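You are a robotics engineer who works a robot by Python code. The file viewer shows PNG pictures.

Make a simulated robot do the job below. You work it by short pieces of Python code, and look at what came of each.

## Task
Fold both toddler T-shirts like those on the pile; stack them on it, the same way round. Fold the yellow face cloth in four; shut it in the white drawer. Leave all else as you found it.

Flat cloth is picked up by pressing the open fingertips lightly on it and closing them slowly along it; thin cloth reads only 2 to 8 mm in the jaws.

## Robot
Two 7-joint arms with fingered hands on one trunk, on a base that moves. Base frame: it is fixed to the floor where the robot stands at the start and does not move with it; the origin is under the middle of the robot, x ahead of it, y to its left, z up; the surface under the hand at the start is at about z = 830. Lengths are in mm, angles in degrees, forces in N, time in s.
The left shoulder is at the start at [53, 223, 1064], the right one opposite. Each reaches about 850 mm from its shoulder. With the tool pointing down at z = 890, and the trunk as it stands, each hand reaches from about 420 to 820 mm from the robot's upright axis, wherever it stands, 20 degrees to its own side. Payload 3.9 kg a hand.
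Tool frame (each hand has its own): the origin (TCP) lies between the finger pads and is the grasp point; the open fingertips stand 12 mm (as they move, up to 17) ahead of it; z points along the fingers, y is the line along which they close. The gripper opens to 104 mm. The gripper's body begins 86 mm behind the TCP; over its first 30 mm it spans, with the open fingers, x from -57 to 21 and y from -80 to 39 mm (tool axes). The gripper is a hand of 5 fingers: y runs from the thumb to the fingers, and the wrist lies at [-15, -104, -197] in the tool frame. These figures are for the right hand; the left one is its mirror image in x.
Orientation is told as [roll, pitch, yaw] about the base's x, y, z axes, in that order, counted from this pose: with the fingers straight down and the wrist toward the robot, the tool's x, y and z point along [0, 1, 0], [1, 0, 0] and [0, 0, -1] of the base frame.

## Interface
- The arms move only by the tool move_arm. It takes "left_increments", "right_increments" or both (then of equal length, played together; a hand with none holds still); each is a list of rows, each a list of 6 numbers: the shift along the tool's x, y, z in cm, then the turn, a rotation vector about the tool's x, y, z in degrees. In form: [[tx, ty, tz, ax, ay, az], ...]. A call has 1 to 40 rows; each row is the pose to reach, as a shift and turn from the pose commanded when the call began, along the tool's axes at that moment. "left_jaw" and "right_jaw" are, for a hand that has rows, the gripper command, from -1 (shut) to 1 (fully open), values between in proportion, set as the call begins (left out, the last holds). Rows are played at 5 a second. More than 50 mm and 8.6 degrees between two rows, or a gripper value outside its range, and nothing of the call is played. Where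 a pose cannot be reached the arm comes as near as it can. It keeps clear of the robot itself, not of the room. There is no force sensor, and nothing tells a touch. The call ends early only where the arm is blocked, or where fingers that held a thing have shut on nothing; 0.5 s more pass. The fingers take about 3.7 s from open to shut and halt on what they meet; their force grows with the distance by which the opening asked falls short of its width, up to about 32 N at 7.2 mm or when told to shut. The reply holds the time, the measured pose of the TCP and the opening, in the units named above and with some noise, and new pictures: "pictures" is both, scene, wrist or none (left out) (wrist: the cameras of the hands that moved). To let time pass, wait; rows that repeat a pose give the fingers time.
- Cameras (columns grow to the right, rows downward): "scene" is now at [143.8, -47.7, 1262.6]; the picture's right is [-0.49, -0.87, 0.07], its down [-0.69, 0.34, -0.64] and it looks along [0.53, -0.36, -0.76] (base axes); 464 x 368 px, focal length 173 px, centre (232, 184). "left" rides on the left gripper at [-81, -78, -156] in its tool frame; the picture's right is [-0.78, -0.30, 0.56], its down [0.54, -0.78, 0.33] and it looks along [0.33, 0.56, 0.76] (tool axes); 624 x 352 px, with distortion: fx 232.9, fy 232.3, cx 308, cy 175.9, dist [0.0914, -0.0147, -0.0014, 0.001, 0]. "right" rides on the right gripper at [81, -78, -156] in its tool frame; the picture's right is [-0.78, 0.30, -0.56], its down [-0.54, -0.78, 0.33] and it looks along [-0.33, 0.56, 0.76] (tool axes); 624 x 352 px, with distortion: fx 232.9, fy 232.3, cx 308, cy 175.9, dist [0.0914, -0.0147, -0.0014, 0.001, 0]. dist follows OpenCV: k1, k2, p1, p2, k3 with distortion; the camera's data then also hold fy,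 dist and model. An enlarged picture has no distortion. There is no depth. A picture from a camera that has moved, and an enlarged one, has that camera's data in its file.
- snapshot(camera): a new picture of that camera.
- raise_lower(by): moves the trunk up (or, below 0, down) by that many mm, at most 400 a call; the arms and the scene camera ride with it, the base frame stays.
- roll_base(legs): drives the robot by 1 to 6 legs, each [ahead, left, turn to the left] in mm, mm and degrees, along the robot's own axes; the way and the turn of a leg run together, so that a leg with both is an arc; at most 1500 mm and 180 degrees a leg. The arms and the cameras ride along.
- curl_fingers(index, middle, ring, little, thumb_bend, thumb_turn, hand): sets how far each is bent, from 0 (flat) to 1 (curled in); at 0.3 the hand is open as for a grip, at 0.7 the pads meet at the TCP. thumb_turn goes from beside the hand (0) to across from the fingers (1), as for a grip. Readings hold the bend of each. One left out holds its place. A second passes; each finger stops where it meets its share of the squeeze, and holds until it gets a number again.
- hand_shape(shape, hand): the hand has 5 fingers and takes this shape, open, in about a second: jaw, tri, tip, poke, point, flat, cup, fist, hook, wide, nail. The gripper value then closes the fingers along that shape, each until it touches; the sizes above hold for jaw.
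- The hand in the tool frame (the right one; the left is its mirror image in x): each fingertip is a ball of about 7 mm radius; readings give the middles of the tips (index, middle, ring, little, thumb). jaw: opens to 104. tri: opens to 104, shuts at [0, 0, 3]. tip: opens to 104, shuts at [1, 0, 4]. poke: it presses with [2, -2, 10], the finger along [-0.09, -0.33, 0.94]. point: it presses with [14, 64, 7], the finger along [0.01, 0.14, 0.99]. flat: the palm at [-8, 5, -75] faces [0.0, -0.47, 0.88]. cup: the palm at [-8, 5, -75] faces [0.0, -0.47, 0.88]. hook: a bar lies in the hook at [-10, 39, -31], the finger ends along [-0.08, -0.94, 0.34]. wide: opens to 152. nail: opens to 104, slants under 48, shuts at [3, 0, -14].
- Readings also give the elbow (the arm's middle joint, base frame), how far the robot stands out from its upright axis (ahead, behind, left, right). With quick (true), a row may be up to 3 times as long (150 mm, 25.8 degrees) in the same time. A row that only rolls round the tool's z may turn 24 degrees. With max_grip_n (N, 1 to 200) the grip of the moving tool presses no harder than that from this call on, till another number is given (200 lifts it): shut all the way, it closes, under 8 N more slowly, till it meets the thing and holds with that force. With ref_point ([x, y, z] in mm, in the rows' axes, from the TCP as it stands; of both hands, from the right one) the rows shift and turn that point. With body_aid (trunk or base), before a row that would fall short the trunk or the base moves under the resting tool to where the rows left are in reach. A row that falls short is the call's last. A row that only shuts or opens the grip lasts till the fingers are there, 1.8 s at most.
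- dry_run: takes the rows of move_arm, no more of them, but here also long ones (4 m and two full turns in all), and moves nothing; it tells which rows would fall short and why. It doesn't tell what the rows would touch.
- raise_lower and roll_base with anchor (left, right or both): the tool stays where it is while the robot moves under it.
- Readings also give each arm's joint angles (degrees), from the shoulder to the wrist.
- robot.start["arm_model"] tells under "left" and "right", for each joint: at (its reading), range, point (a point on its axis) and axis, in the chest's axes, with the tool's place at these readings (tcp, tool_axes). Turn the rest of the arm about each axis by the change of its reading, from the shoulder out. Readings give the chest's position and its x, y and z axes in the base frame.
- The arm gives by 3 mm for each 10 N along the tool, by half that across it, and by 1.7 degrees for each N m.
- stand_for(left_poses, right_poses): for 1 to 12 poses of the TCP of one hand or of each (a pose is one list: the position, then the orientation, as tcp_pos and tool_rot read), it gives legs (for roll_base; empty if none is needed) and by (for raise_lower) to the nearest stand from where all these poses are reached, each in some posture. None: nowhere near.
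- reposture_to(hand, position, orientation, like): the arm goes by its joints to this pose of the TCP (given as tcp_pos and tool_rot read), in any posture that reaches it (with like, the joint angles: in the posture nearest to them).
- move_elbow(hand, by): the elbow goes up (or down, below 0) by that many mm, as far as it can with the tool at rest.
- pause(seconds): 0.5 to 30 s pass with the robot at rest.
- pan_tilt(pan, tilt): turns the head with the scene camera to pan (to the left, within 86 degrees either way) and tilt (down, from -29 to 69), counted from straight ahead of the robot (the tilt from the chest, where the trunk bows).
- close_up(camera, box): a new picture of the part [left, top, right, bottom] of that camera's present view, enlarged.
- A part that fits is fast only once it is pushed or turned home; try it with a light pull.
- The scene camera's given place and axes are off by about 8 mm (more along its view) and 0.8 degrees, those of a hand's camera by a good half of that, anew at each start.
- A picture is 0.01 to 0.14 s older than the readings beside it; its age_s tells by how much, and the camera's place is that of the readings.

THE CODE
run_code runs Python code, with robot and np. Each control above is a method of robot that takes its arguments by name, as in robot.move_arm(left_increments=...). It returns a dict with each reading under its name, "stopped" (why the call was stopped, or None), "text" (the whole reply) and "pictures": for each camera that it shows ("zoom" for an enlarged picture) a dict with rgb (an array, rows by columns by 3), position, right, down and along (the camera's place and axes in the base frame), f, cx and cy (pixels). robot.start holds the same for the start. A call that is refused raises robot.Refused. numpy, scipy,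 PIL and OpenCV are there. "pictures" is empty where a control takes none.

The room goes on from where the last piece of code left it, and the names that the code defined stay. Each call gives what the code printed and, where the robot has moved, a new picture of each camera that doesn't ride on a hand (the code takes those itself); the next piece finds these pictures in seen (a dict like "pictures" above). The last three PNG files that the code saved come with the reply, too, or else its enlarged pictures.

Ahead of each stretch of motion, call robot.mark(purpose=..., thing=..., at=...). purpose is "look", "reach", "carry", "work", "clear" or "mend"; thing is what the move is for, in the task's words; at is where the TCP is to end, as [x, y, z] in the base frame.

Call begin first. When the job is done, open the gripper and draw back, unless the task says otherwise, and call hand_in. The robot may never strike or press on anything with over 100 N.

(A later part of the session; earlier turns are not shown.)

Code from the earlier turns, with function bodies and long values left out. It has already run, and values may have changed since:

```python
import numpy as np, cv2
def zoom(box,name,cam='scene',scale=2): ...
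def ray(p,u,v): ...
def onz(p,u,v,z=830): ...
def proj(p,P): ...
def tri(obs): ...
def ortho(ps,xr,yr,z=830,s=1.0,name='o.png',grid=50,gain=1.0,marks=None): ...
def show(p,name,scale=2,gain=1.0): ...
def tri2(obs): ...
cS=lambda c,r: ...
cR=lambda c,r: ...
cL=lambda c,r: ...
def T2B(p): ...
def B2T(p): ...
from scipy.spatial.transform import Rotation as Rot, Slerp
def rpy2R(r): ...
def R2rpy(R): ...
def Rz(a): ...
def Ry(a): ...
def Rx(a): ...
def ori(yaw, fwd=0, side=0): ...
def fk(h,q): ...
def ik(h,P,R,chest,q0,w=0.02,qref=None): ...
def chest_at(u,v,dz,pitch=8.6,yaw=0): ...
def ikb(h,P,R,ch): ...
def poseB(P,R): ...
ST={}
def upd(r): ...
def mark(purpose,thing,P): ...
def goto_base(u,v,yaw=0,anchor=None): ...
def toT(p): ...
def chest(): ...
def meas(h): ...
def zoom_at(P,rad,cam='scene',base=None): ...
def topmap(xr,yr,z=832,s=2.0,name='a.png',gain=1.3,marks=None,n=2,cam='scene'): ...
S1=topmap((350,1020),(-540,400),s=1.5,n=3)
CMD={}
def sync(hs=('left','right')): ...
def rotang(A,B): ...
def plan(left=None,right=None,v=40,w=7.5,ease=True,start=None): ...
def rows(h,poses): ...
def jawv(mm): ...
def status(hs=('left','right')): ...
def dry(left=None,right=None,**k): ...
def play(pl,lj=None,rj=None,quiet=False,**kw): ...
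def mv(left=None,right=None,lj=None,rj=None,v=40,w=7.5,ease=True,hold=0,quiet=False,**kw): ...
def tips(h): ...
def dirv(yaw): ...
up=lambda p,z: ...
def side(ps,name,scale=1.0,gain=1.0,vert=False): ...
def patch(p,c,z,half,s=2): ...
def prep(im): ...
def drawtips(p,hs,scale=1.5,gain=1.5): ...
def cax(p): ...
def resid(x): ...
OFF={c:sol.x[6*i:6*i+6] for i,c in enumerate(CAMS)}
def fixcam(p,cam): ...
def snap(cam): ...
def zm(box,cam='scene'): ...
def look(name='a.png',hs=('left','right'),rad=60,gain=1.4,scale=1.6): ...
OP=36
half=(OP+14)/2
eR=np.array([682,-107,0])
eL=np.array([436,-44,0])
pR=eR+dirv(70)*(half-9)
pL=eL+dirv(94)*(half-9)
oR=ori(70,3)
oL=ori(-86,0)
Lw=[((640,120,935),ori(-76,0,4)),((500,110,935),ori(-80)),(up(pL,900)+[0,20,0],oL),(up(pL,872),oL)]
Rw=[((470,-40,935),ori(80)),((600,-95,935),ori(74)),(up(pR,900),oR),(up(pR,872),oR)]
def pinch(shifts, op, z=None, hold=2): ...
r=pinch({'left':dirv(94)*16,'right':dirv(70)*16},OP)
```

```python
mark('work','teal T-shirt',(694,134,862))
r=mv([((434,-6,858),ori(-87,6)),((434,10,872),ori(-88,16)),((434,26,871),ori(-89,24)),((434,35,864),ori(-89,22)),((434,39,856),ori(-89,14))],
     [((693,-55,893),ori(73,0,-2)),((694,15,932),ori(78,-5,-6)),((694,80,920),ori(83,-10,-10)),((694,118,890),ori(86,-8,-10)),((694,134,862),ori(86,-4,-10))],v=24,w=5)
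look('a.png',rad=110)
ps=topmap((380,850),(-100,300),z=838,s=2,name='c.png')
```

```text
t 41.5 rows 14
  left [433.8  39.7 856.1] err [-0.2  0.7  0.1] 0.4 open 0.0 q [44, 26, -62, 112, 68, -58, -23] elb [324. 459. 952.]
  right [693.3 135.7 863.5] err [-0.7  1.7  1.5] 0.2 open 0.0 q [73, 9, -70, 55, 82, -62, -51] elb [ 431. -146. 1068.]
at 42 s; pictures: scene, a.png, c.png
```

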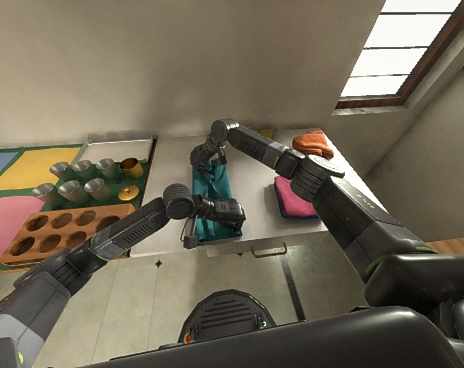

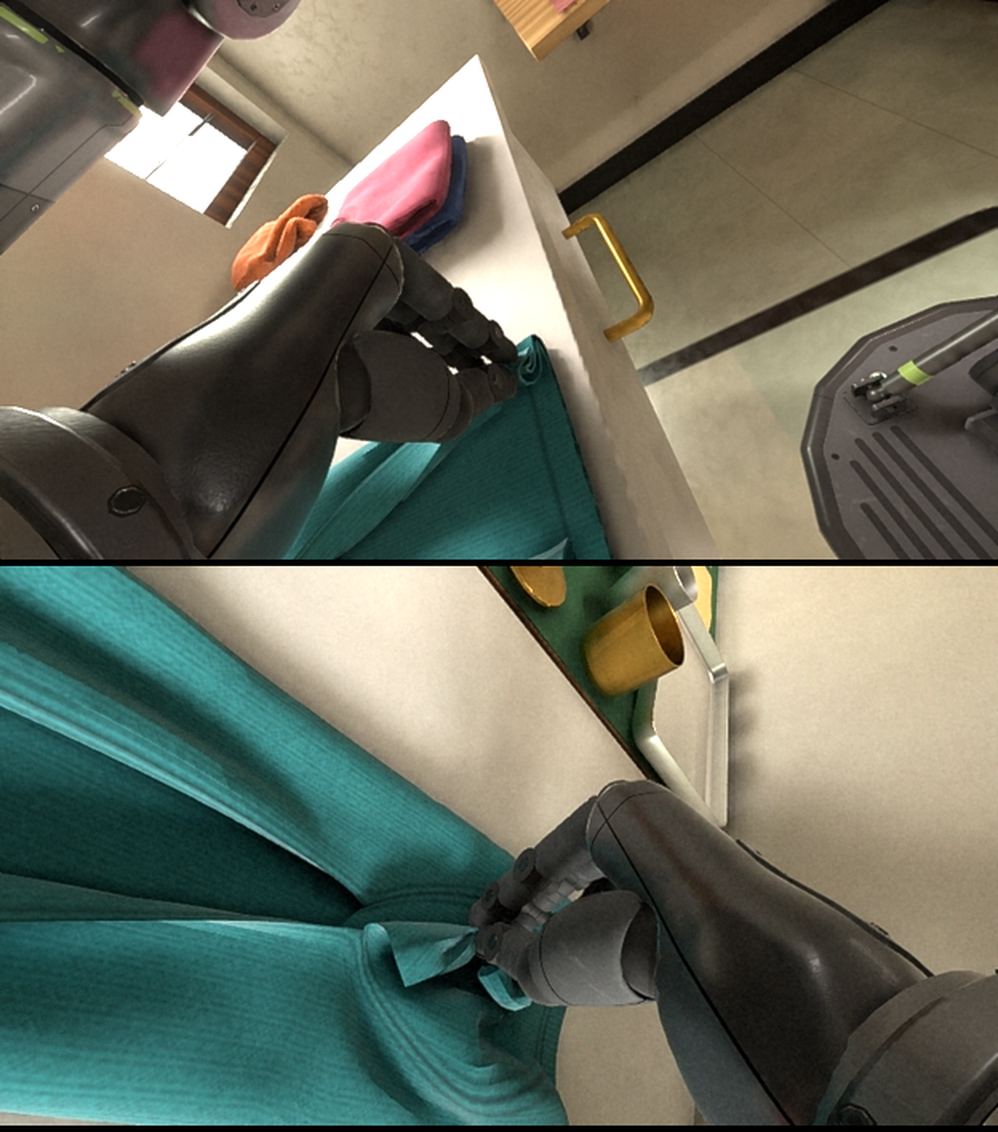

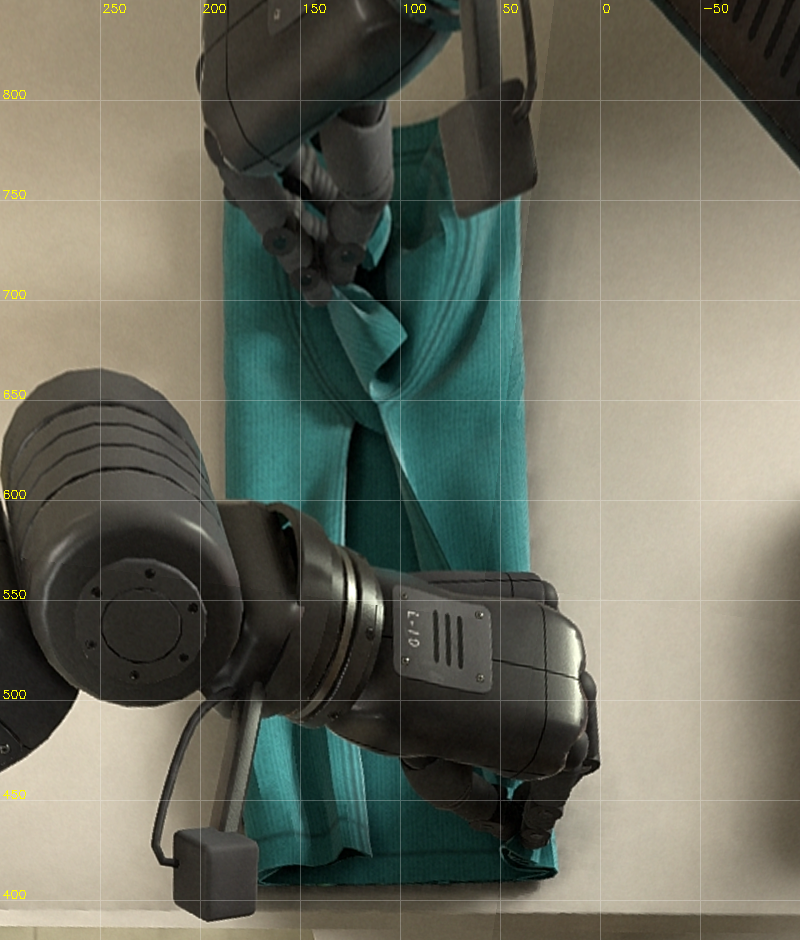

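```python
mark('work','teal T-shirt',(694,116,862))
r=mv([((434,37,857),ori(-89,10))],[((694,115,864),ori(86,-4,-10))],v=10,quiet=True)
mark('clear','teal T-shirt',(685,175,915))
pl=plan([((434,42,858),ori(-89,4)),((434,85,858),ori(-88,0)),((436,110,915),ori(-80,0))],[((694,120,864),ori(86,0,-10)),((692,165,865),ori(82,4,-10)),((680,170,915),ori(74,4,-8))],v=12,w=5)
for h in pl: pl[h]=[CMD[h]]*2+pl[h]
r=play(pl,lj=30,rj=30)
look('b.png',rad=110)
ps=topmap((380,850),(-100,300),z=840,s=2,name='c.png')
```

```text
t 46.5 rows 14
  left [435.  110.6 915.3] err [-1.   0.6  0.3] 0.3 open 30.6 q [54, 31, -59, 123, 68, -76, -3] elb [ 350.  487. 1000.]
  right [679.4 171.5 916.7] err [-0.6  1.5  1.7] 0.3 open 30.6 q [74, 12, -70, 68, 77, -57, -27] elb [ 433. -162. 1075.]
at 47 s; pictures: scene, b.png, c.png
```

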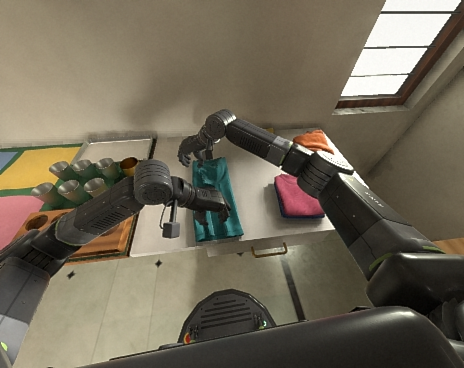

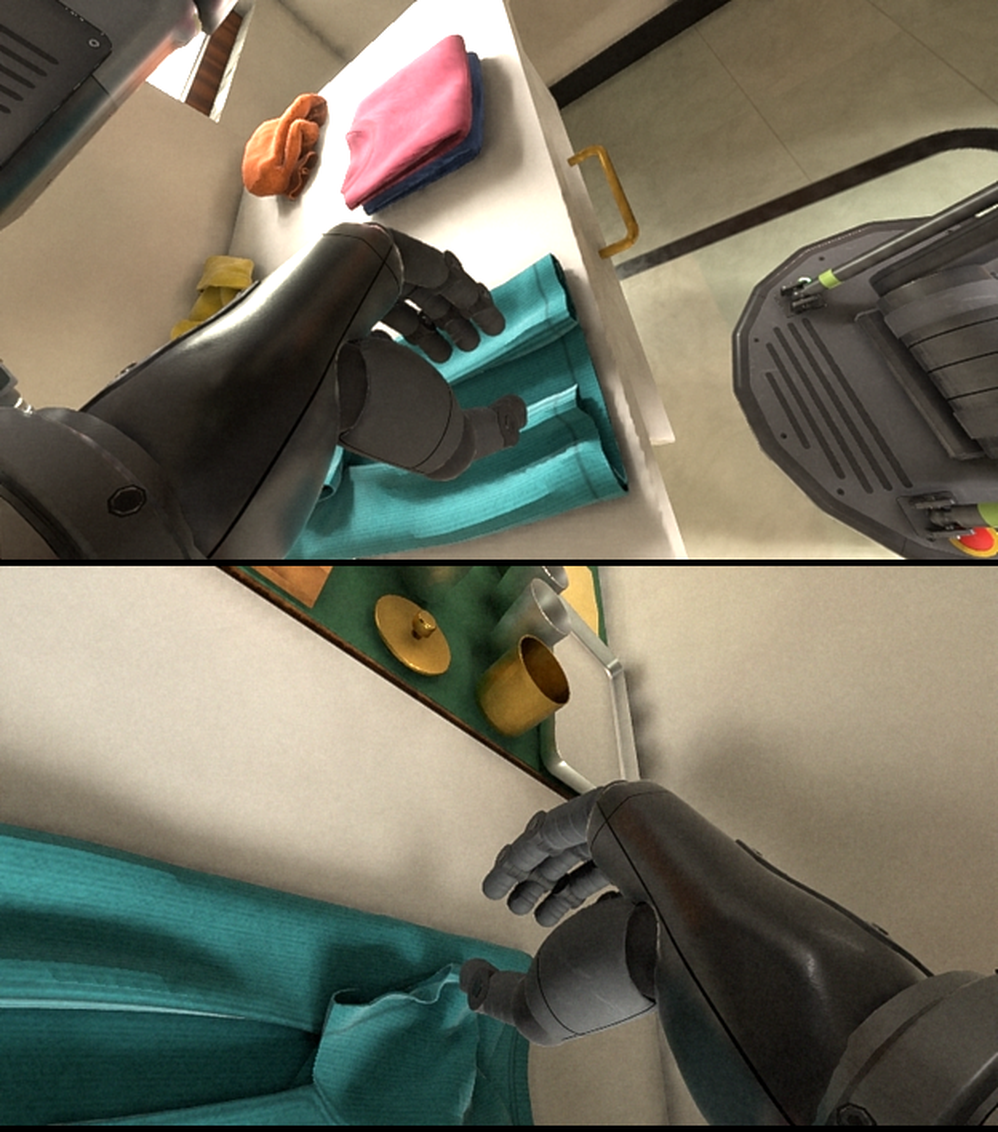

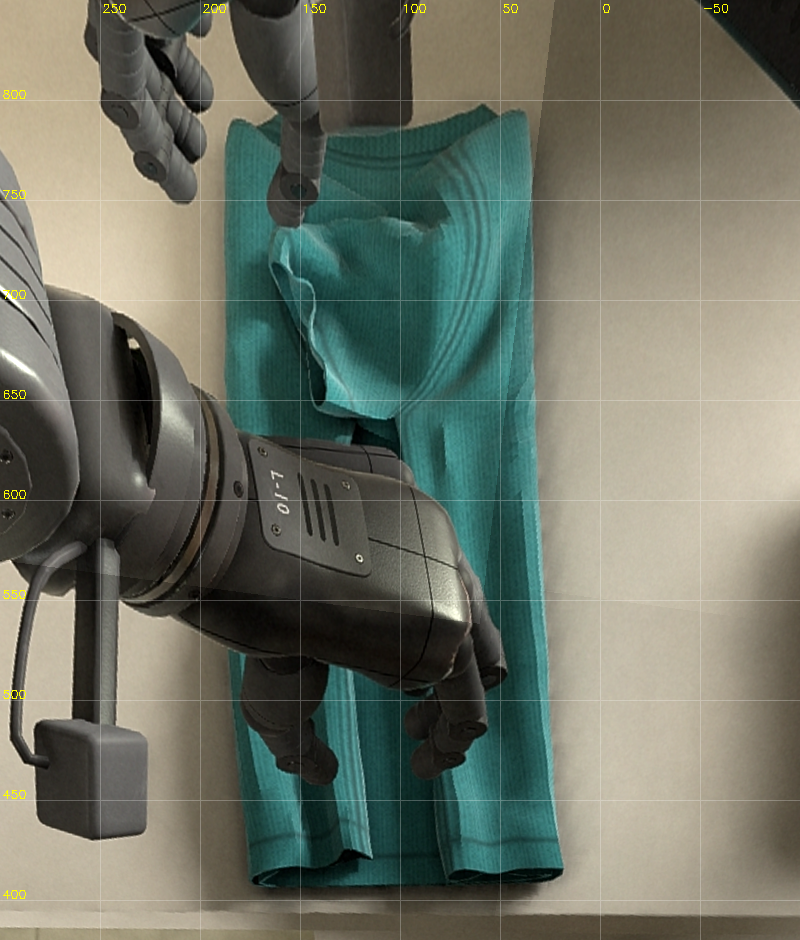

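```python
zpL=zoom_at((550,-220,855),150,'left');zpS=zoom_at((550,-220,855),140)
side([zpL,zpS],'a.png',1.5,1.0,vert=True)
OP=38;half=(OP+14)/2
oL=ori(-43,4);oR=ori(43,4)
pL=np.array([402,176,0])+dirv(-43)*half;pR=np.array([402,17,0])+dirv(43)*half
Lw=[((430,150,915),ori(-60,2)),(up(pL,890),oL),(up(pL,872),oL)]
Rw=[((600,30,930),ori(62,3)),(up(pR,900)+[25,-10,0],oR),(up(pR,872),oR)]
d=dirv(-43)*10;d2=dirv(43)*10
r=dry(Lw+[(up(pL+d,845),oL),((590,155,970),ori(-43)),((752,160,865),ori(-43,-5)),((790,165,870),ori(-35,4))],Rw+[(up(pR+d2,845),oR),((590,45,970),ori(43)),((752,55,865),ori(43,-5)),((790,50,870),ori(35,4))])
```

```text
dry 24 every row is in reach
left fingertips at the last pose, as now bent (base frame): [[812.0, -101.0, 869.0], [825.0, -90.0, 869.0], [839.0, -81.0, 873.0], [851.0, -72.0, 885.0], [789.0, -61.0, 867.0]]
right fingertips at the last pose, as now bent (base frame): [[788.0, -176.0, 869.0], [793.0, -192.0, 869.0], [798.0, -207.0, 872.0], [804.0, -222.0, 886.0], [747.0, -195.0, 867.0]]
at 47 s; pictures: scene, a.png
```

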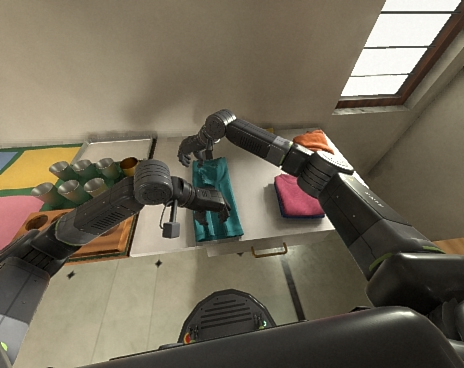

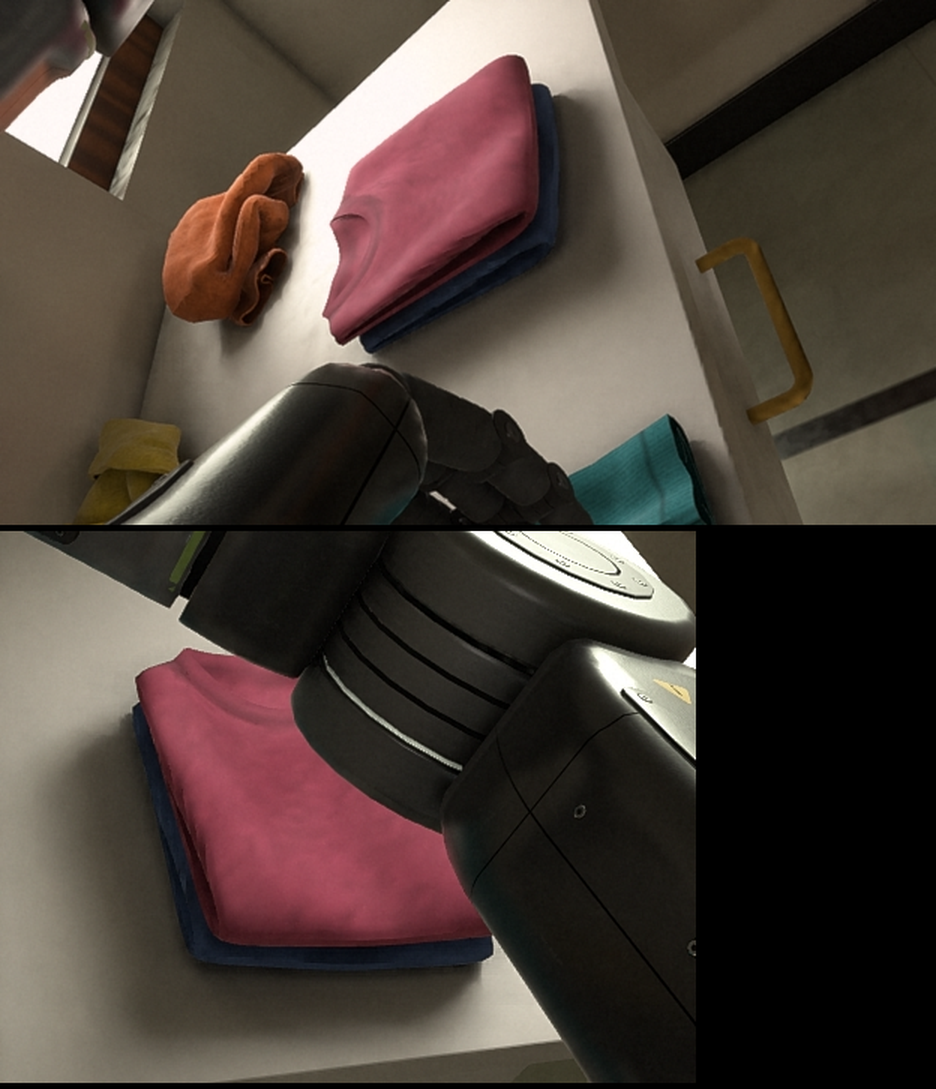

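```python
def refix(p,cam):
    q=dict(p);A=cax(q);q['position']=q['position']+A@OFF[cam][:3]
    q['right'],q['down'],q['along']=(A@Rot.from_rotvec(np.radians(OFF[cam][3:])).as_matrix()).T;return q
S1c=[refix(p,'scene') for p in S1]
for n,a,b in [('nkL',(324,315),(876,531)),('nkR',(331,218),(1022,536)),('nearR',(518,57),(1045,840)),('nearL',(533,215),(805,820)),('shL',(343,343),(820,558))]:
    uv=proj(S1[0],[1020-b[1]/1.5,400-b[0]/1.5,832])
    X,e=tri([(zpL,a[0]/1.5-.5,a[1]/1.5-.5),(S1c[0],*uv)]);print(n,X.round(),e)
ortho(S1c,(400,720),(-380,-80),858,2.5,'a.png',gain=1.2)
mark('reach','teal T-shirt',up(pL,872))
r=mv(Lw,Rw,lj=OP,rj=OP)
side([ortho(snap('left'),(380,600),(-20,230),838,2.6,None,marks=list(tips('left'))),ortho(snap('right'),(380,600),(-40,210),838,2.6,None,marks=list(tips('right')))],'b.png',1,1.3)
```

```text
nkL [ 646. -182.  857.] [1.2, 1.2]
nkR [ 635. -272.  865.] [0.2, 0.2]
nearR [ 447. -293.  855.] [2.0, 2.0]
nearL [ 457. -135.  857.] [0.4, 0.4]
shL [ 631. -148.  852.] [0.2, 0.2]
t 50.0 rows 11
  left [420.9 158.4 872.5] err [-0.1  0.1  0.5] 0.2 open 37.2 q [38, 40, -59, 138, 32, -77, 34] elb [276. 528. 964.]
  right [421.   36.  873.6] err [-0.   1.2  1.6] 0.3 open 37.2 q [50, 50, -72, 140, 34, -68, 44] elb [ 297. -352. 1024.]
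at 50 s; pictures: scene, a.png, b.png
```

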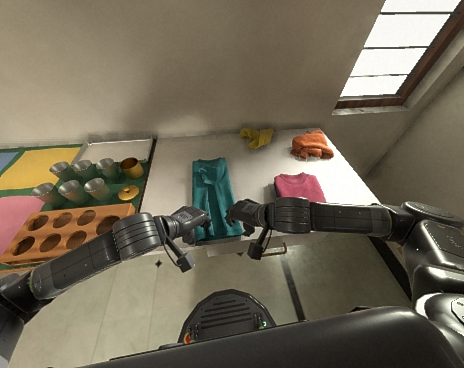

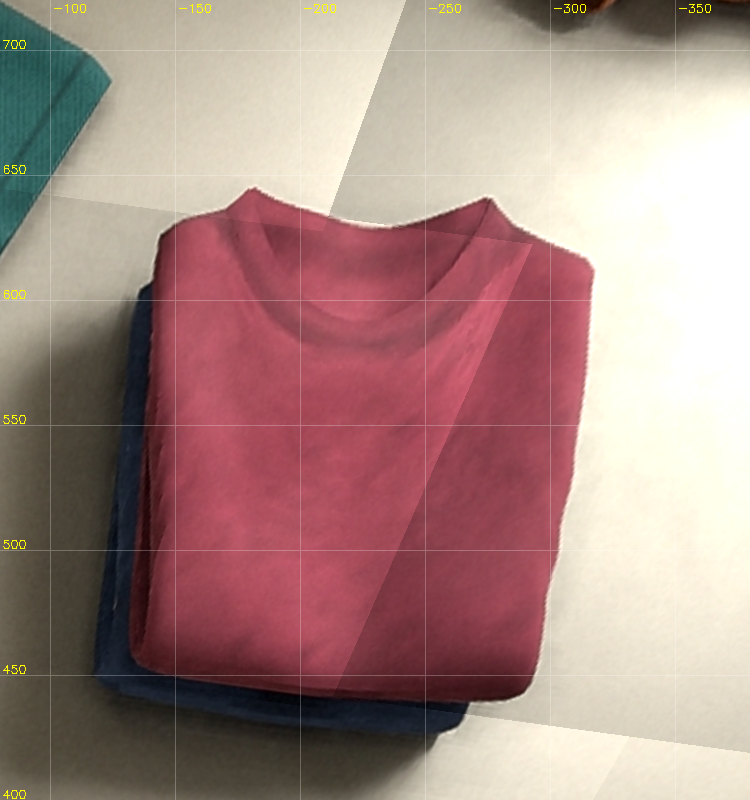

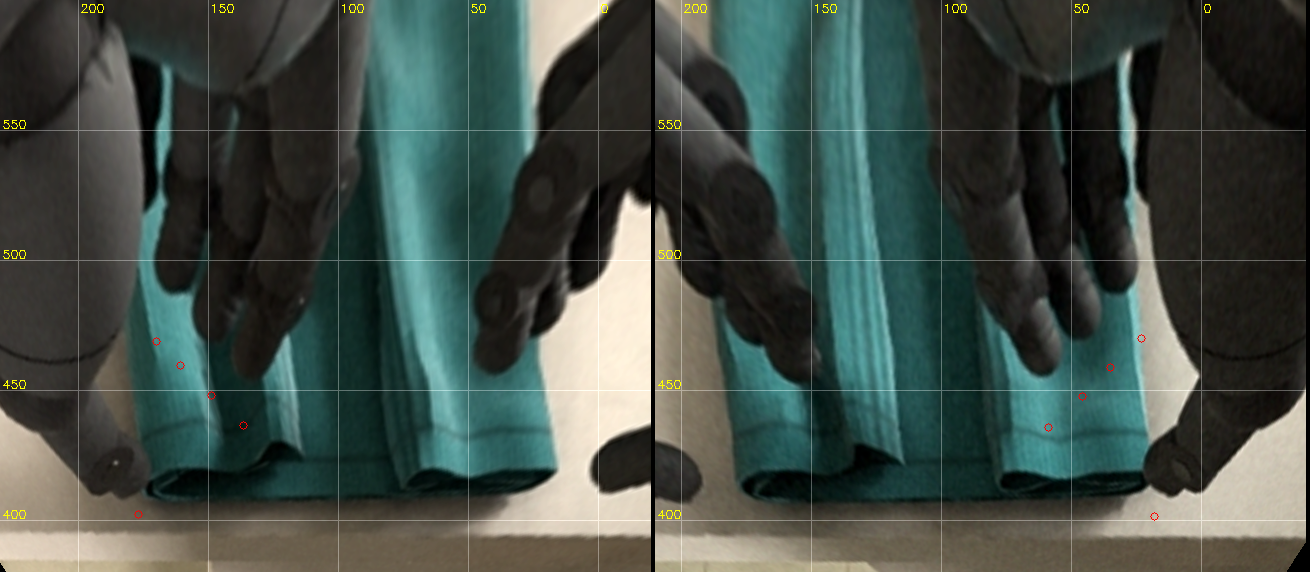

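```python
pL=pL+[0,-6,0];pR=pR+[0,4,0]
mark('reach','teal T-shirt',up(pL,842))
r=mv([(up(pL,841.5),oL)],[(up(pR,841.5),oR)],v=12)
mark('work','teal T-shirt',up(pL+[10,-2,0],842))
r=pinch({'left':(10,-2,0),'right':(10,2,0)},OP)
look()
for h in('left','right'):print(tips(h).round(1))
```

```text
t 51.3 rows 4
  left [421.5 152.2 844.2] err [ 0.5 -0.1  2.7] 0.3 open 37.5 q [34, 39, -61, 135, 27, -73, 34] elb [264. 525. 952.]
  right [420.6  40.1 844.5] err [-0.4  1.4  3. ] 0.1 open 37.5 q [46, 48, -74, 137, 28, -66, 44] elb [ 289. -348. 1009.]
t 53.5 rows 8
  left [431.2 149.1 845. ] err [ 0.2 -1.2  3.5] 0.5 open 0.0 q [35, 39, -61, 133, 28, -73, 33] elb [270. 521. 953.]
  right [431.1  43.2 845.6] err [0.  2.5 4.1] 0.4 open 0.0 q [47, 48, -74, 135, 30, -65, 43] elb [ 293. -345. 1010.]
[[432.1 142.8 840.7]
 [443.2 155.1 840.7]
 [449.8 170.  845.1]
 [462.1 179.1 857.2]
 [425.4 156.3 840.2]]
[[431.3  53.1 840.3]
 [443.5  39.8 842.5]
 [449.6  23.4 844.9]
 [459.8  11.7 857.2]
 [425.1  38.2 841.2]]
at 54 s; pictures: scene, a.png
```

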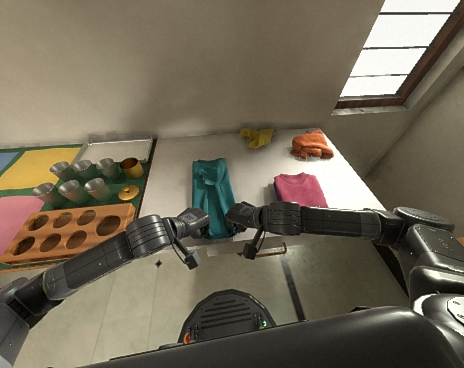

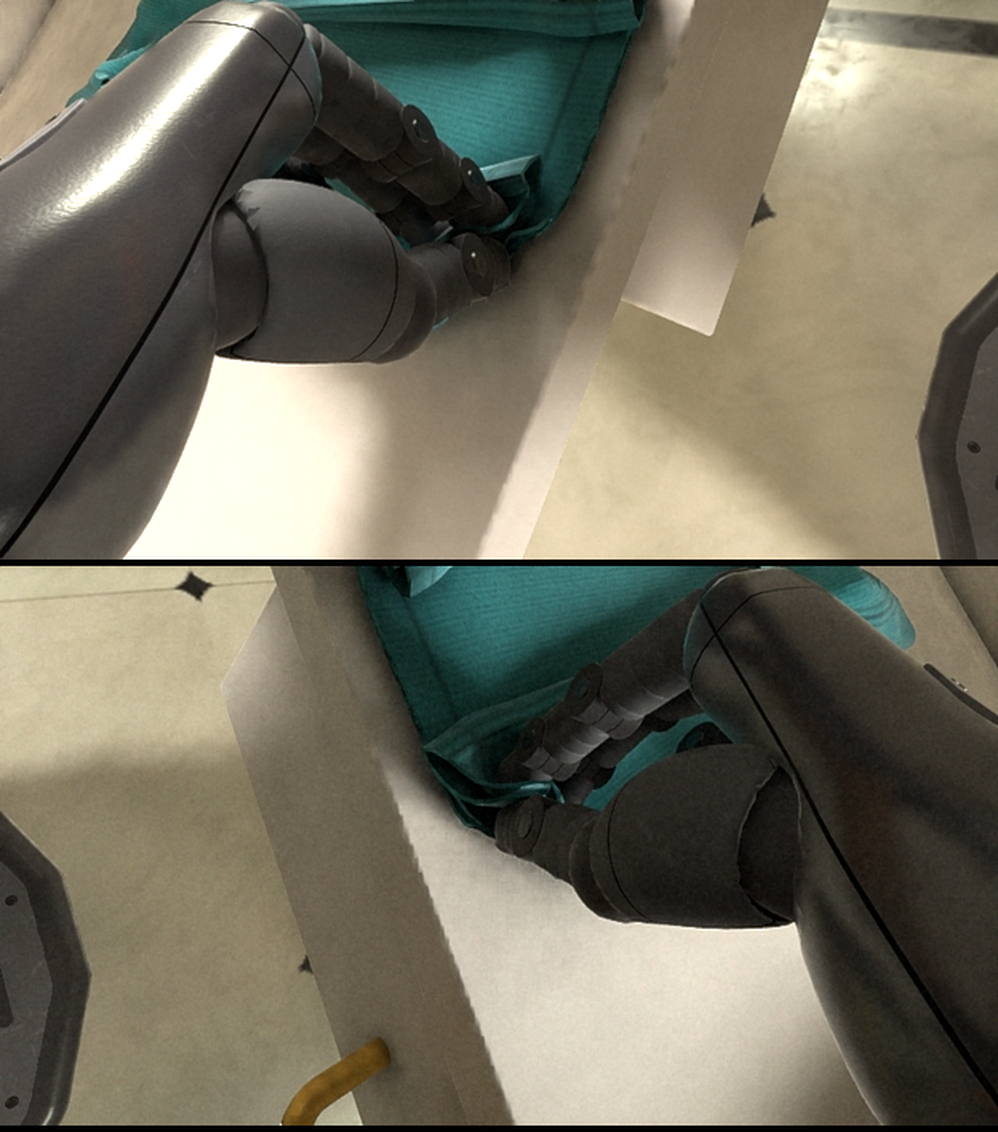

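```python
mark('work','teal T-shirt',(640,165,965))
r=mv([((455,153,905),ori(-43,4)),((540,160,968),ori(-43,2)),((640,166,965),ori(-43,-3))],[((455,42,905),ori(43,4)),((540,44,968),ori(43,2)),((640,48,965),ori(43,-3))],v=28)
look(rad=90)
p=zoom_at((620,110,880),170);show(p,'b.png',2.2,1.2)
```

```text
t 57.2 rows 11
  left [640.4 166.1 965.4] err [0.4 0.1 0.4] 0.3 open 0.0 q [66, 24, -51, 92, 58, -82, 9] elb [ 397.  451. 1046.]
  right [640.8  49.8 966.4] err [0.8 1.8 1.4] 0.1 open 0.0 q [76, 30, -66, 92, 67, -72, 15] elb [ 407. -262. 1095.]
at 57 s; pictures: scene, a.png, b.png
```

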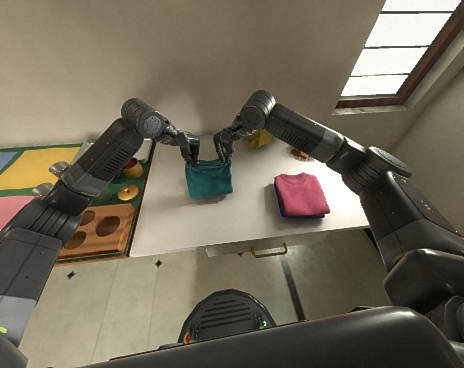

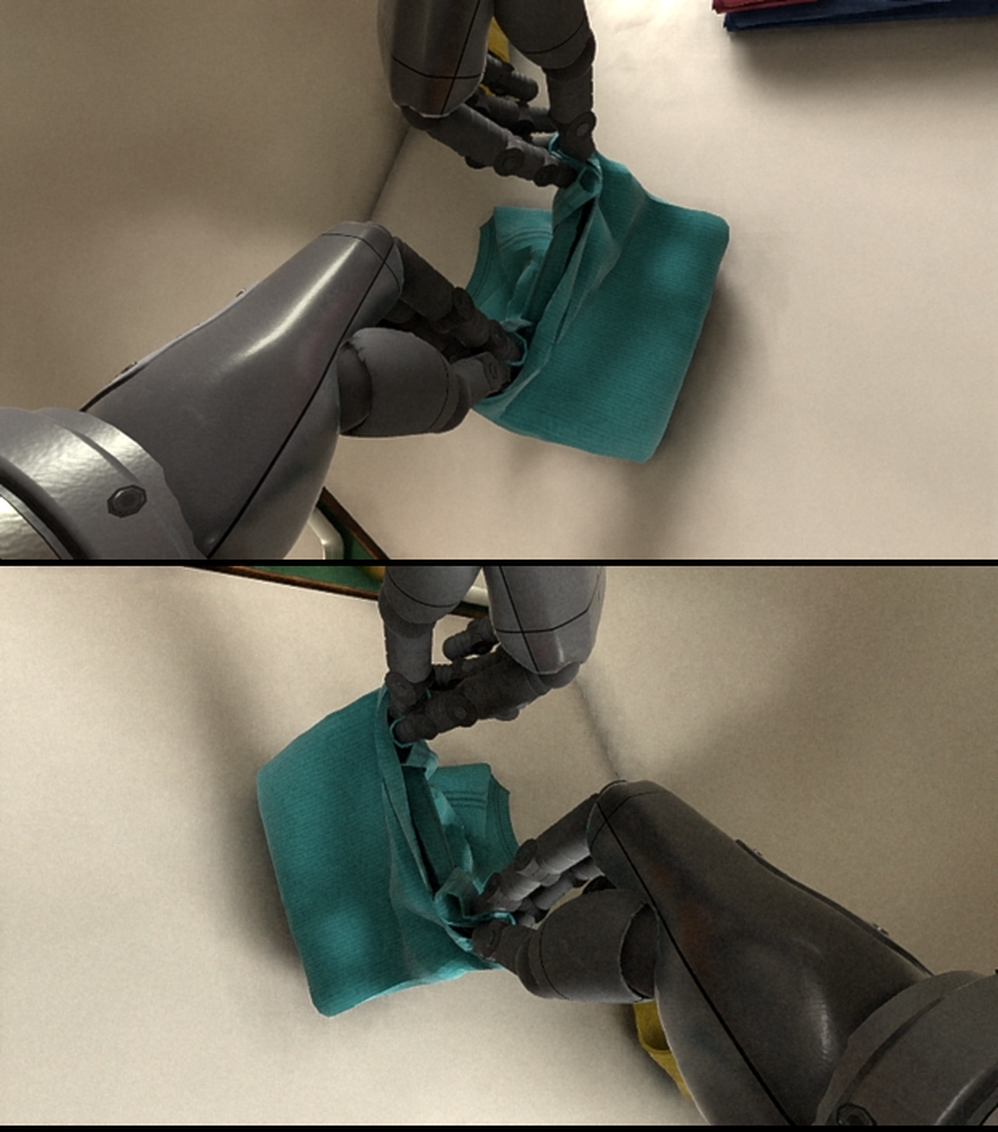

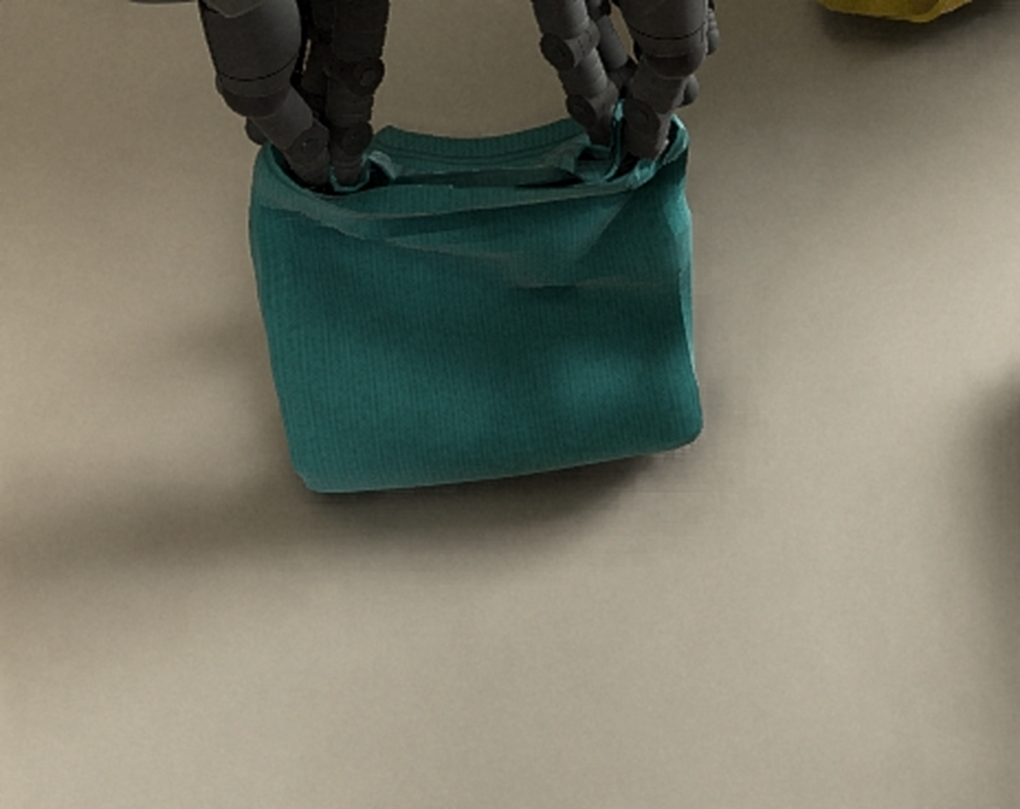

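```python
mark('work','teal T-shirt',(757,173,866))
r=mv([((720,171,920),ori(-43,-5)),((757,173,866),ori(-43,-3))],[((718,49,920),ori(43,-5)),((755,49,866),ori(43,-3))],v=25)
look(rad=90)
ps=topmap((540,850),(-30,260),z=845,s=3,name='c.png',n=1)
```

```text
t 59.2 rows 8
  left [756.9 173.8 866.8] err [-0.1  0.8  0.8] 0.2 open 0.0 q [68, 10, -52, 48, 60, -64, -18] elb [ 420.  374. 1049.]
  right [754.7  51.3 867.4] err [-0.3  2.3  1.4] 0.3 open 0.0 q [73, 13, -66, 50, 70, -59, -12] elb [ 430. -172. 1070.]
at 60 s; pictures: scene, a.png, c.png
```

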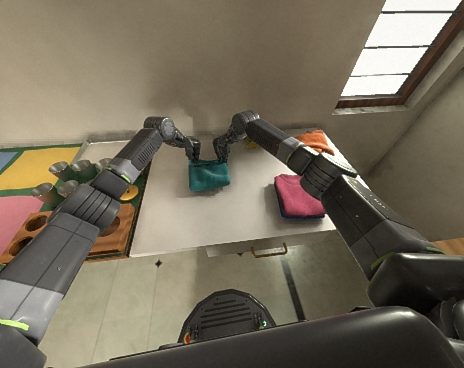

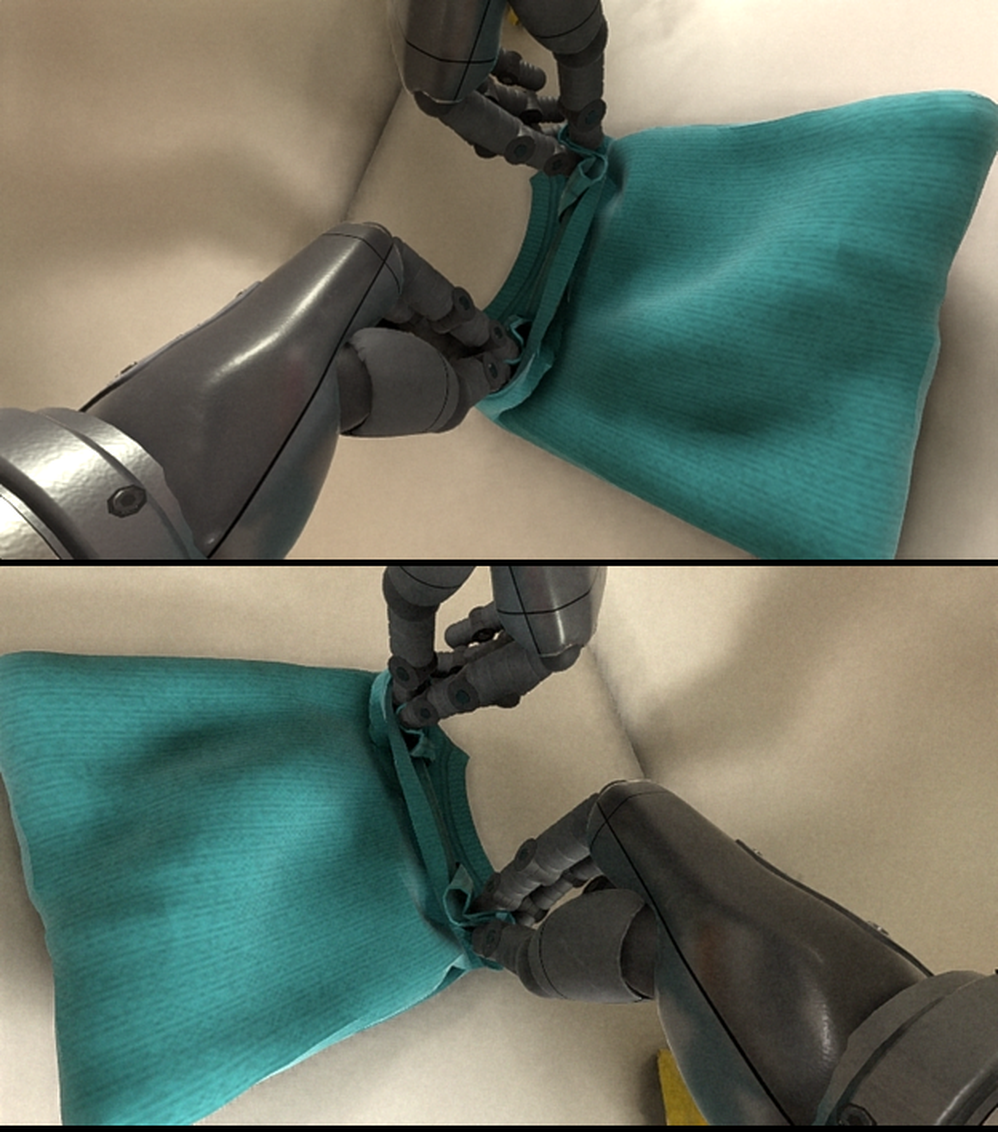

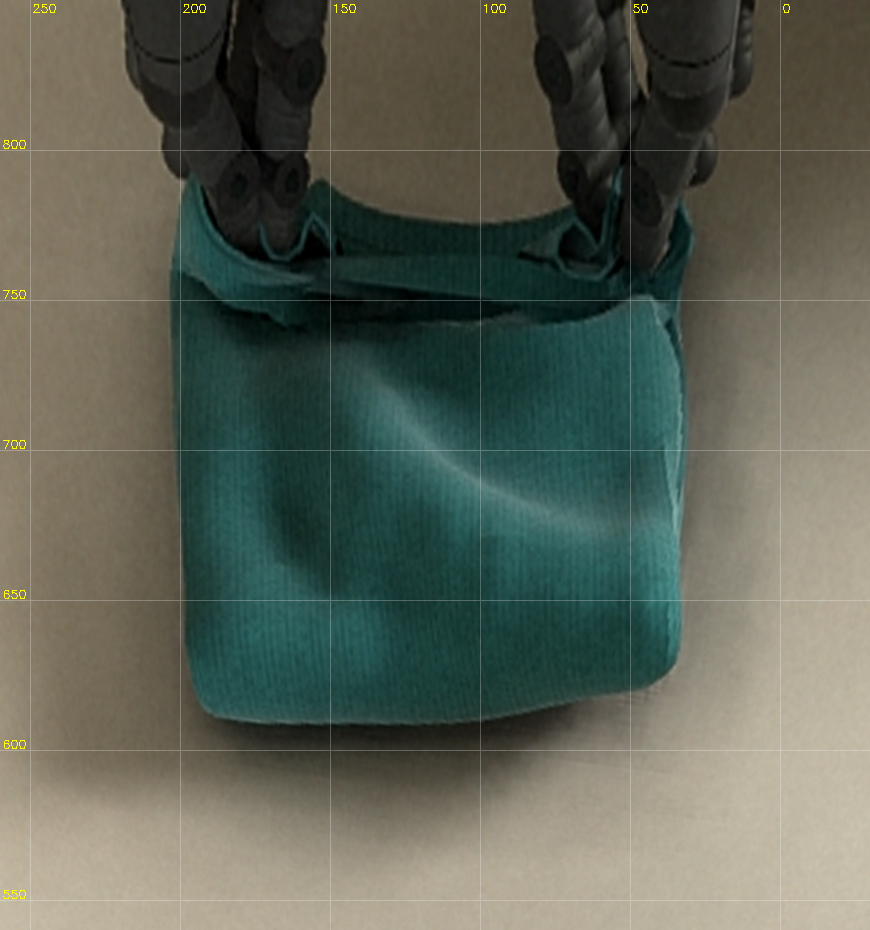

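```python
mark('clear','teal T-shirt',(775,195,925))
pl=plan([((754,175,866),ori(-42,2)),((788,178,867),ori(-32,6)),((785,190,900),ori(-32,6)),((740,215,935),ori(-40,4))],[((748,46,866),ori(42,2)),((786,43,867),ori(32,6)),((783,33,900),ori(32,6)),((740,10,935),ori(45,4))],v=14,w=5)
for h in pl: pl[h]=[pl[h][0]]*2+pl[h]
r=play(pl,lj=28,rj=28)
look(rad=130)
ps=topmap((540,850),(-30,260),z=848,s=3,name='c.png',n=1)
```

```text
t 63.0 rows 14
  left [740.  215.8 936.1] err [-0.   0.8  1.1] 0.2 open 27.0 q [66, 23, -48, 70, 61, -67, -8] elb [ 399.  444. 1047.]
  right [739.8  11.6 935.9] err [-0.2  1.6  0.9] 0.4 open 27.3 q [73, 26, -62, 68, 73, -60, -10] elb [ 411. -243. 1080.]
at 63 s; pictures: scene, a.png, c.png
```

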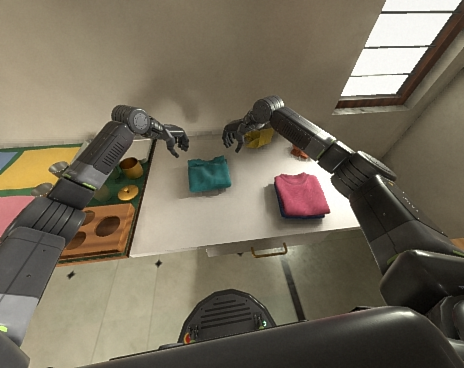

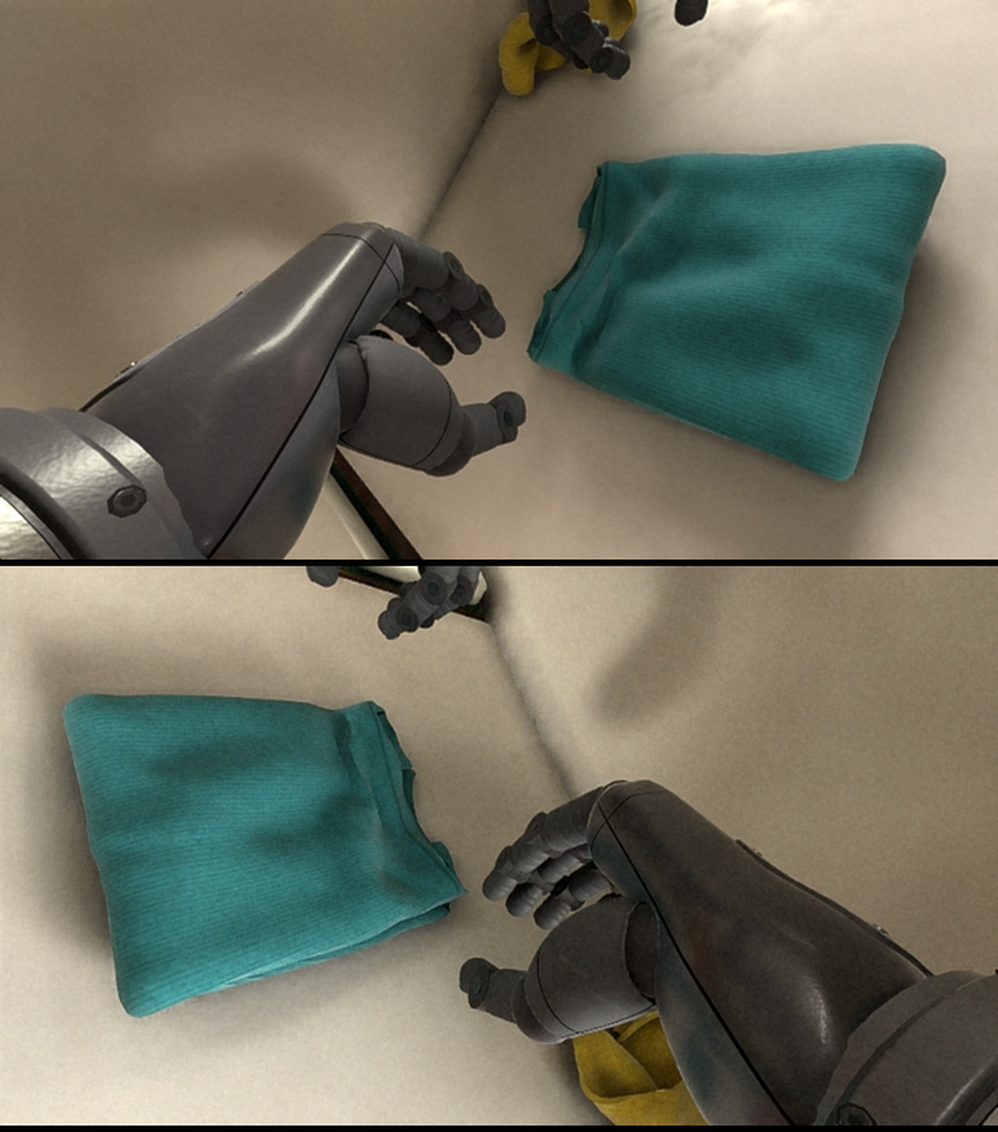

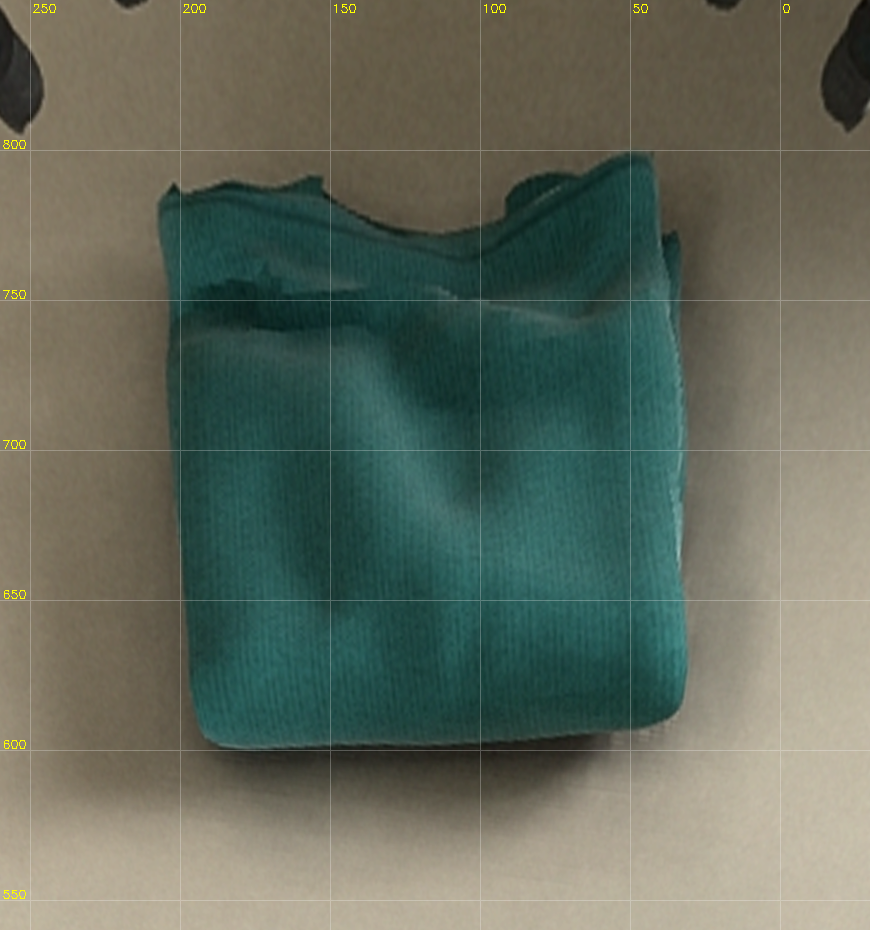

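```python
zr=zoom_at((700,60,845),110,'right');zl=zoom_at((700,110,845),110,'left')
side([zr,zl],'a.png',1.8,1.3,vert=True)
side([ortho(zr,(560,830),(-10,230),842,2.6,None),ortho(ps,(560,830),(-10,230),842,2.6,None)],'b.png',1,1.3)
def chest_for(u,v,yaw=0):
    cp,cr=chest();x,y,hd=ST['robot x, y, heading'];b=B2T([x,y,0]);d=Rz(yaw-(hd+17.5))
    return (np.array([u,v,0])+d@(cp-b),d@cr)
def chk(ch,L):
    for h,P,o in L:
        q,ep,er,pts=ikb(h,P,o,ch)
        print(' ',h,P,q.round(),round(ep,1),round(er,1),'elbow',pts[3].round(),'wrist',pts[5].round())
for u0,v0 in[(170,-40),(170,-80),(150,0)]:
    print(u0,v0)
    chk(chest_for(u0,v0),[('right',(755,45,844),ori(80)),('left',(628,45,844),ori(-90)),('right',(600,-295,1010),ori(80)),('left',(475,-285,1010),ori(-90,15)),('right',(605,-170,880),ori(80,-5)),('left',(478,-160,880),ori(-90,15)),('right',(605,-130,880),ori(80,5))])
```

```text
170 -40
  right (755, 45, 844) [ 72.  -3. -67.  38.  87. -62. -51.] 0.0 0.0 elbow [ 501. -229. 1064.] wrist [ 752.  -60. 1041.]
  left (628, 45, 844) [ 62.  37. -68.  91.  92. -65. -46.] 0.0 0.0 elbow [ 432.  367. 1037.] wrist [ 643.  149. 1041.]
  right (600, -295, 1010) [ 72.  64. -56. 102. 110. -80. -44.] 0.0 0.0 elbow [ 345. -548. 1125.] wrist [ 597. -400. 1207.]
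  left (475, -285, 1010) [ 79.  -1. -77. 100.  71. -54.  10.] 0.0 0.0 elbow [ 513.  160. 1099.] wrist [ 490. -133. 1173.]
  right (605, -170, 880) [ 64.  46. -68. 104.  87. -67. -30.] 0.0 0.0 elbow [ 406. -486. 1065.] wrist [ 605. -258. 1086.]
  left (478, -160, 880) [ 57.  22. -76. 114.  64. -50.  -7.] 0.0 0.0 elbow [448. 287. 991.] wrist [ 493.   -8. 1043.]
  right (605, -130, 880) [ 58.  45. -63. 104.  88. -60. -32.] 0.0 0.0 elbow [ 400. -479. 1041.] wrist [ 599. -252. 1067.]
170 -80
  right (755, 45, 844) [ 74. -12. -67.  26.  87. -60. -54.] 0.0 0.0 elbow [ 496. -219. 1078.] wrist [ 752.  -60. 1041.]
  left (628, 45, 844) [ 61.  42. -67.  92.  95. -66. -51.] 0.0 0.0 elbow [ 415.  349. 1042.] wrist [ 643.  149. 1041.]
  right (600, -295, 1010) [ 73.  60. -58. 104. 107. -78. -38.] 0.0 0.0 elbow [ 365. -576. 1121.] wrist [ 597. -400. 1207.]
  left (475, -285, 1010) [ 77.   6. -75. 107.  71. -55.   9.] 0.0 0.0 elbow [ 511.  157. 1089.] wrist [ 490. -133. 1173.]
  right (605, -170, 880) [ 66.  41. -70. 103.  84. -66. -24.] 0.0 0.0 elbow [ 427. -502. 1061.] wrist [ 605. -258. 1086.]
  left (478, -160, 880) [ 55.  29. -74. 118.  68. -50. -11.] 0.0 0.0 elbow [433. 285. 995.] wrist [ 493.   -8. 1043.]
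  right (605, -130, 880) [ 60.  39. -66. 103.  84. -59. -27.] 0.0 0.0 elbow [ 420. -495. 1035.] wrist [ 599. -252. 1067.]
150 0
  right (755, 45, 844) [ 73.  -1. -64.  33.  89. -64. -58.] 0.0 0.0 elbow [ 483. -198. 1069.] wrist [ 752.  -60. 1041.]
  left (628, 45, 844) [ 64.  30. -69.  85.  90. -65. -45.] 0.0 0.0 elbow [ 435.  369. 1035.] wrist [ 643.  149. 1041.]
  right (600, -295, 1010) [ 73.  64. -57.  93. 112. -83. -52.] 0.0 0.0 elbow [ 325. -509. 1128.] wrist [ 597. -400. 1207.]
  left (475, -285, 1010) [ 81.  -7. -78.  89.  74. -51.   5.] 0.0 0.0 elbow [ 490.  163. 1110.] wrist [ 490. -133. 1173.]
  right (605, -170, 880) [ 64.  49. -66.  98.  91. -68. -38.] 0.0 0.0 elbow [ 377. -457. 1069.] wrist [ 605. -258. 1086.]
  left (478, -160, 880) [ 59.  15. -77. 105.  66. -49.  -8.] 0.0 0.0 elbow [444. 287. 995.] wrist [ 493.   -8. 1043.]
  right (605, -130, 880) [ 58.  47. -61.  99.  94. -62. -41.] 0.0 0.0 elbow [ 371. -450. 1045.] wrist [ 599. -252. 1067.]
at 63 s; pictures: a.png, b.png
```

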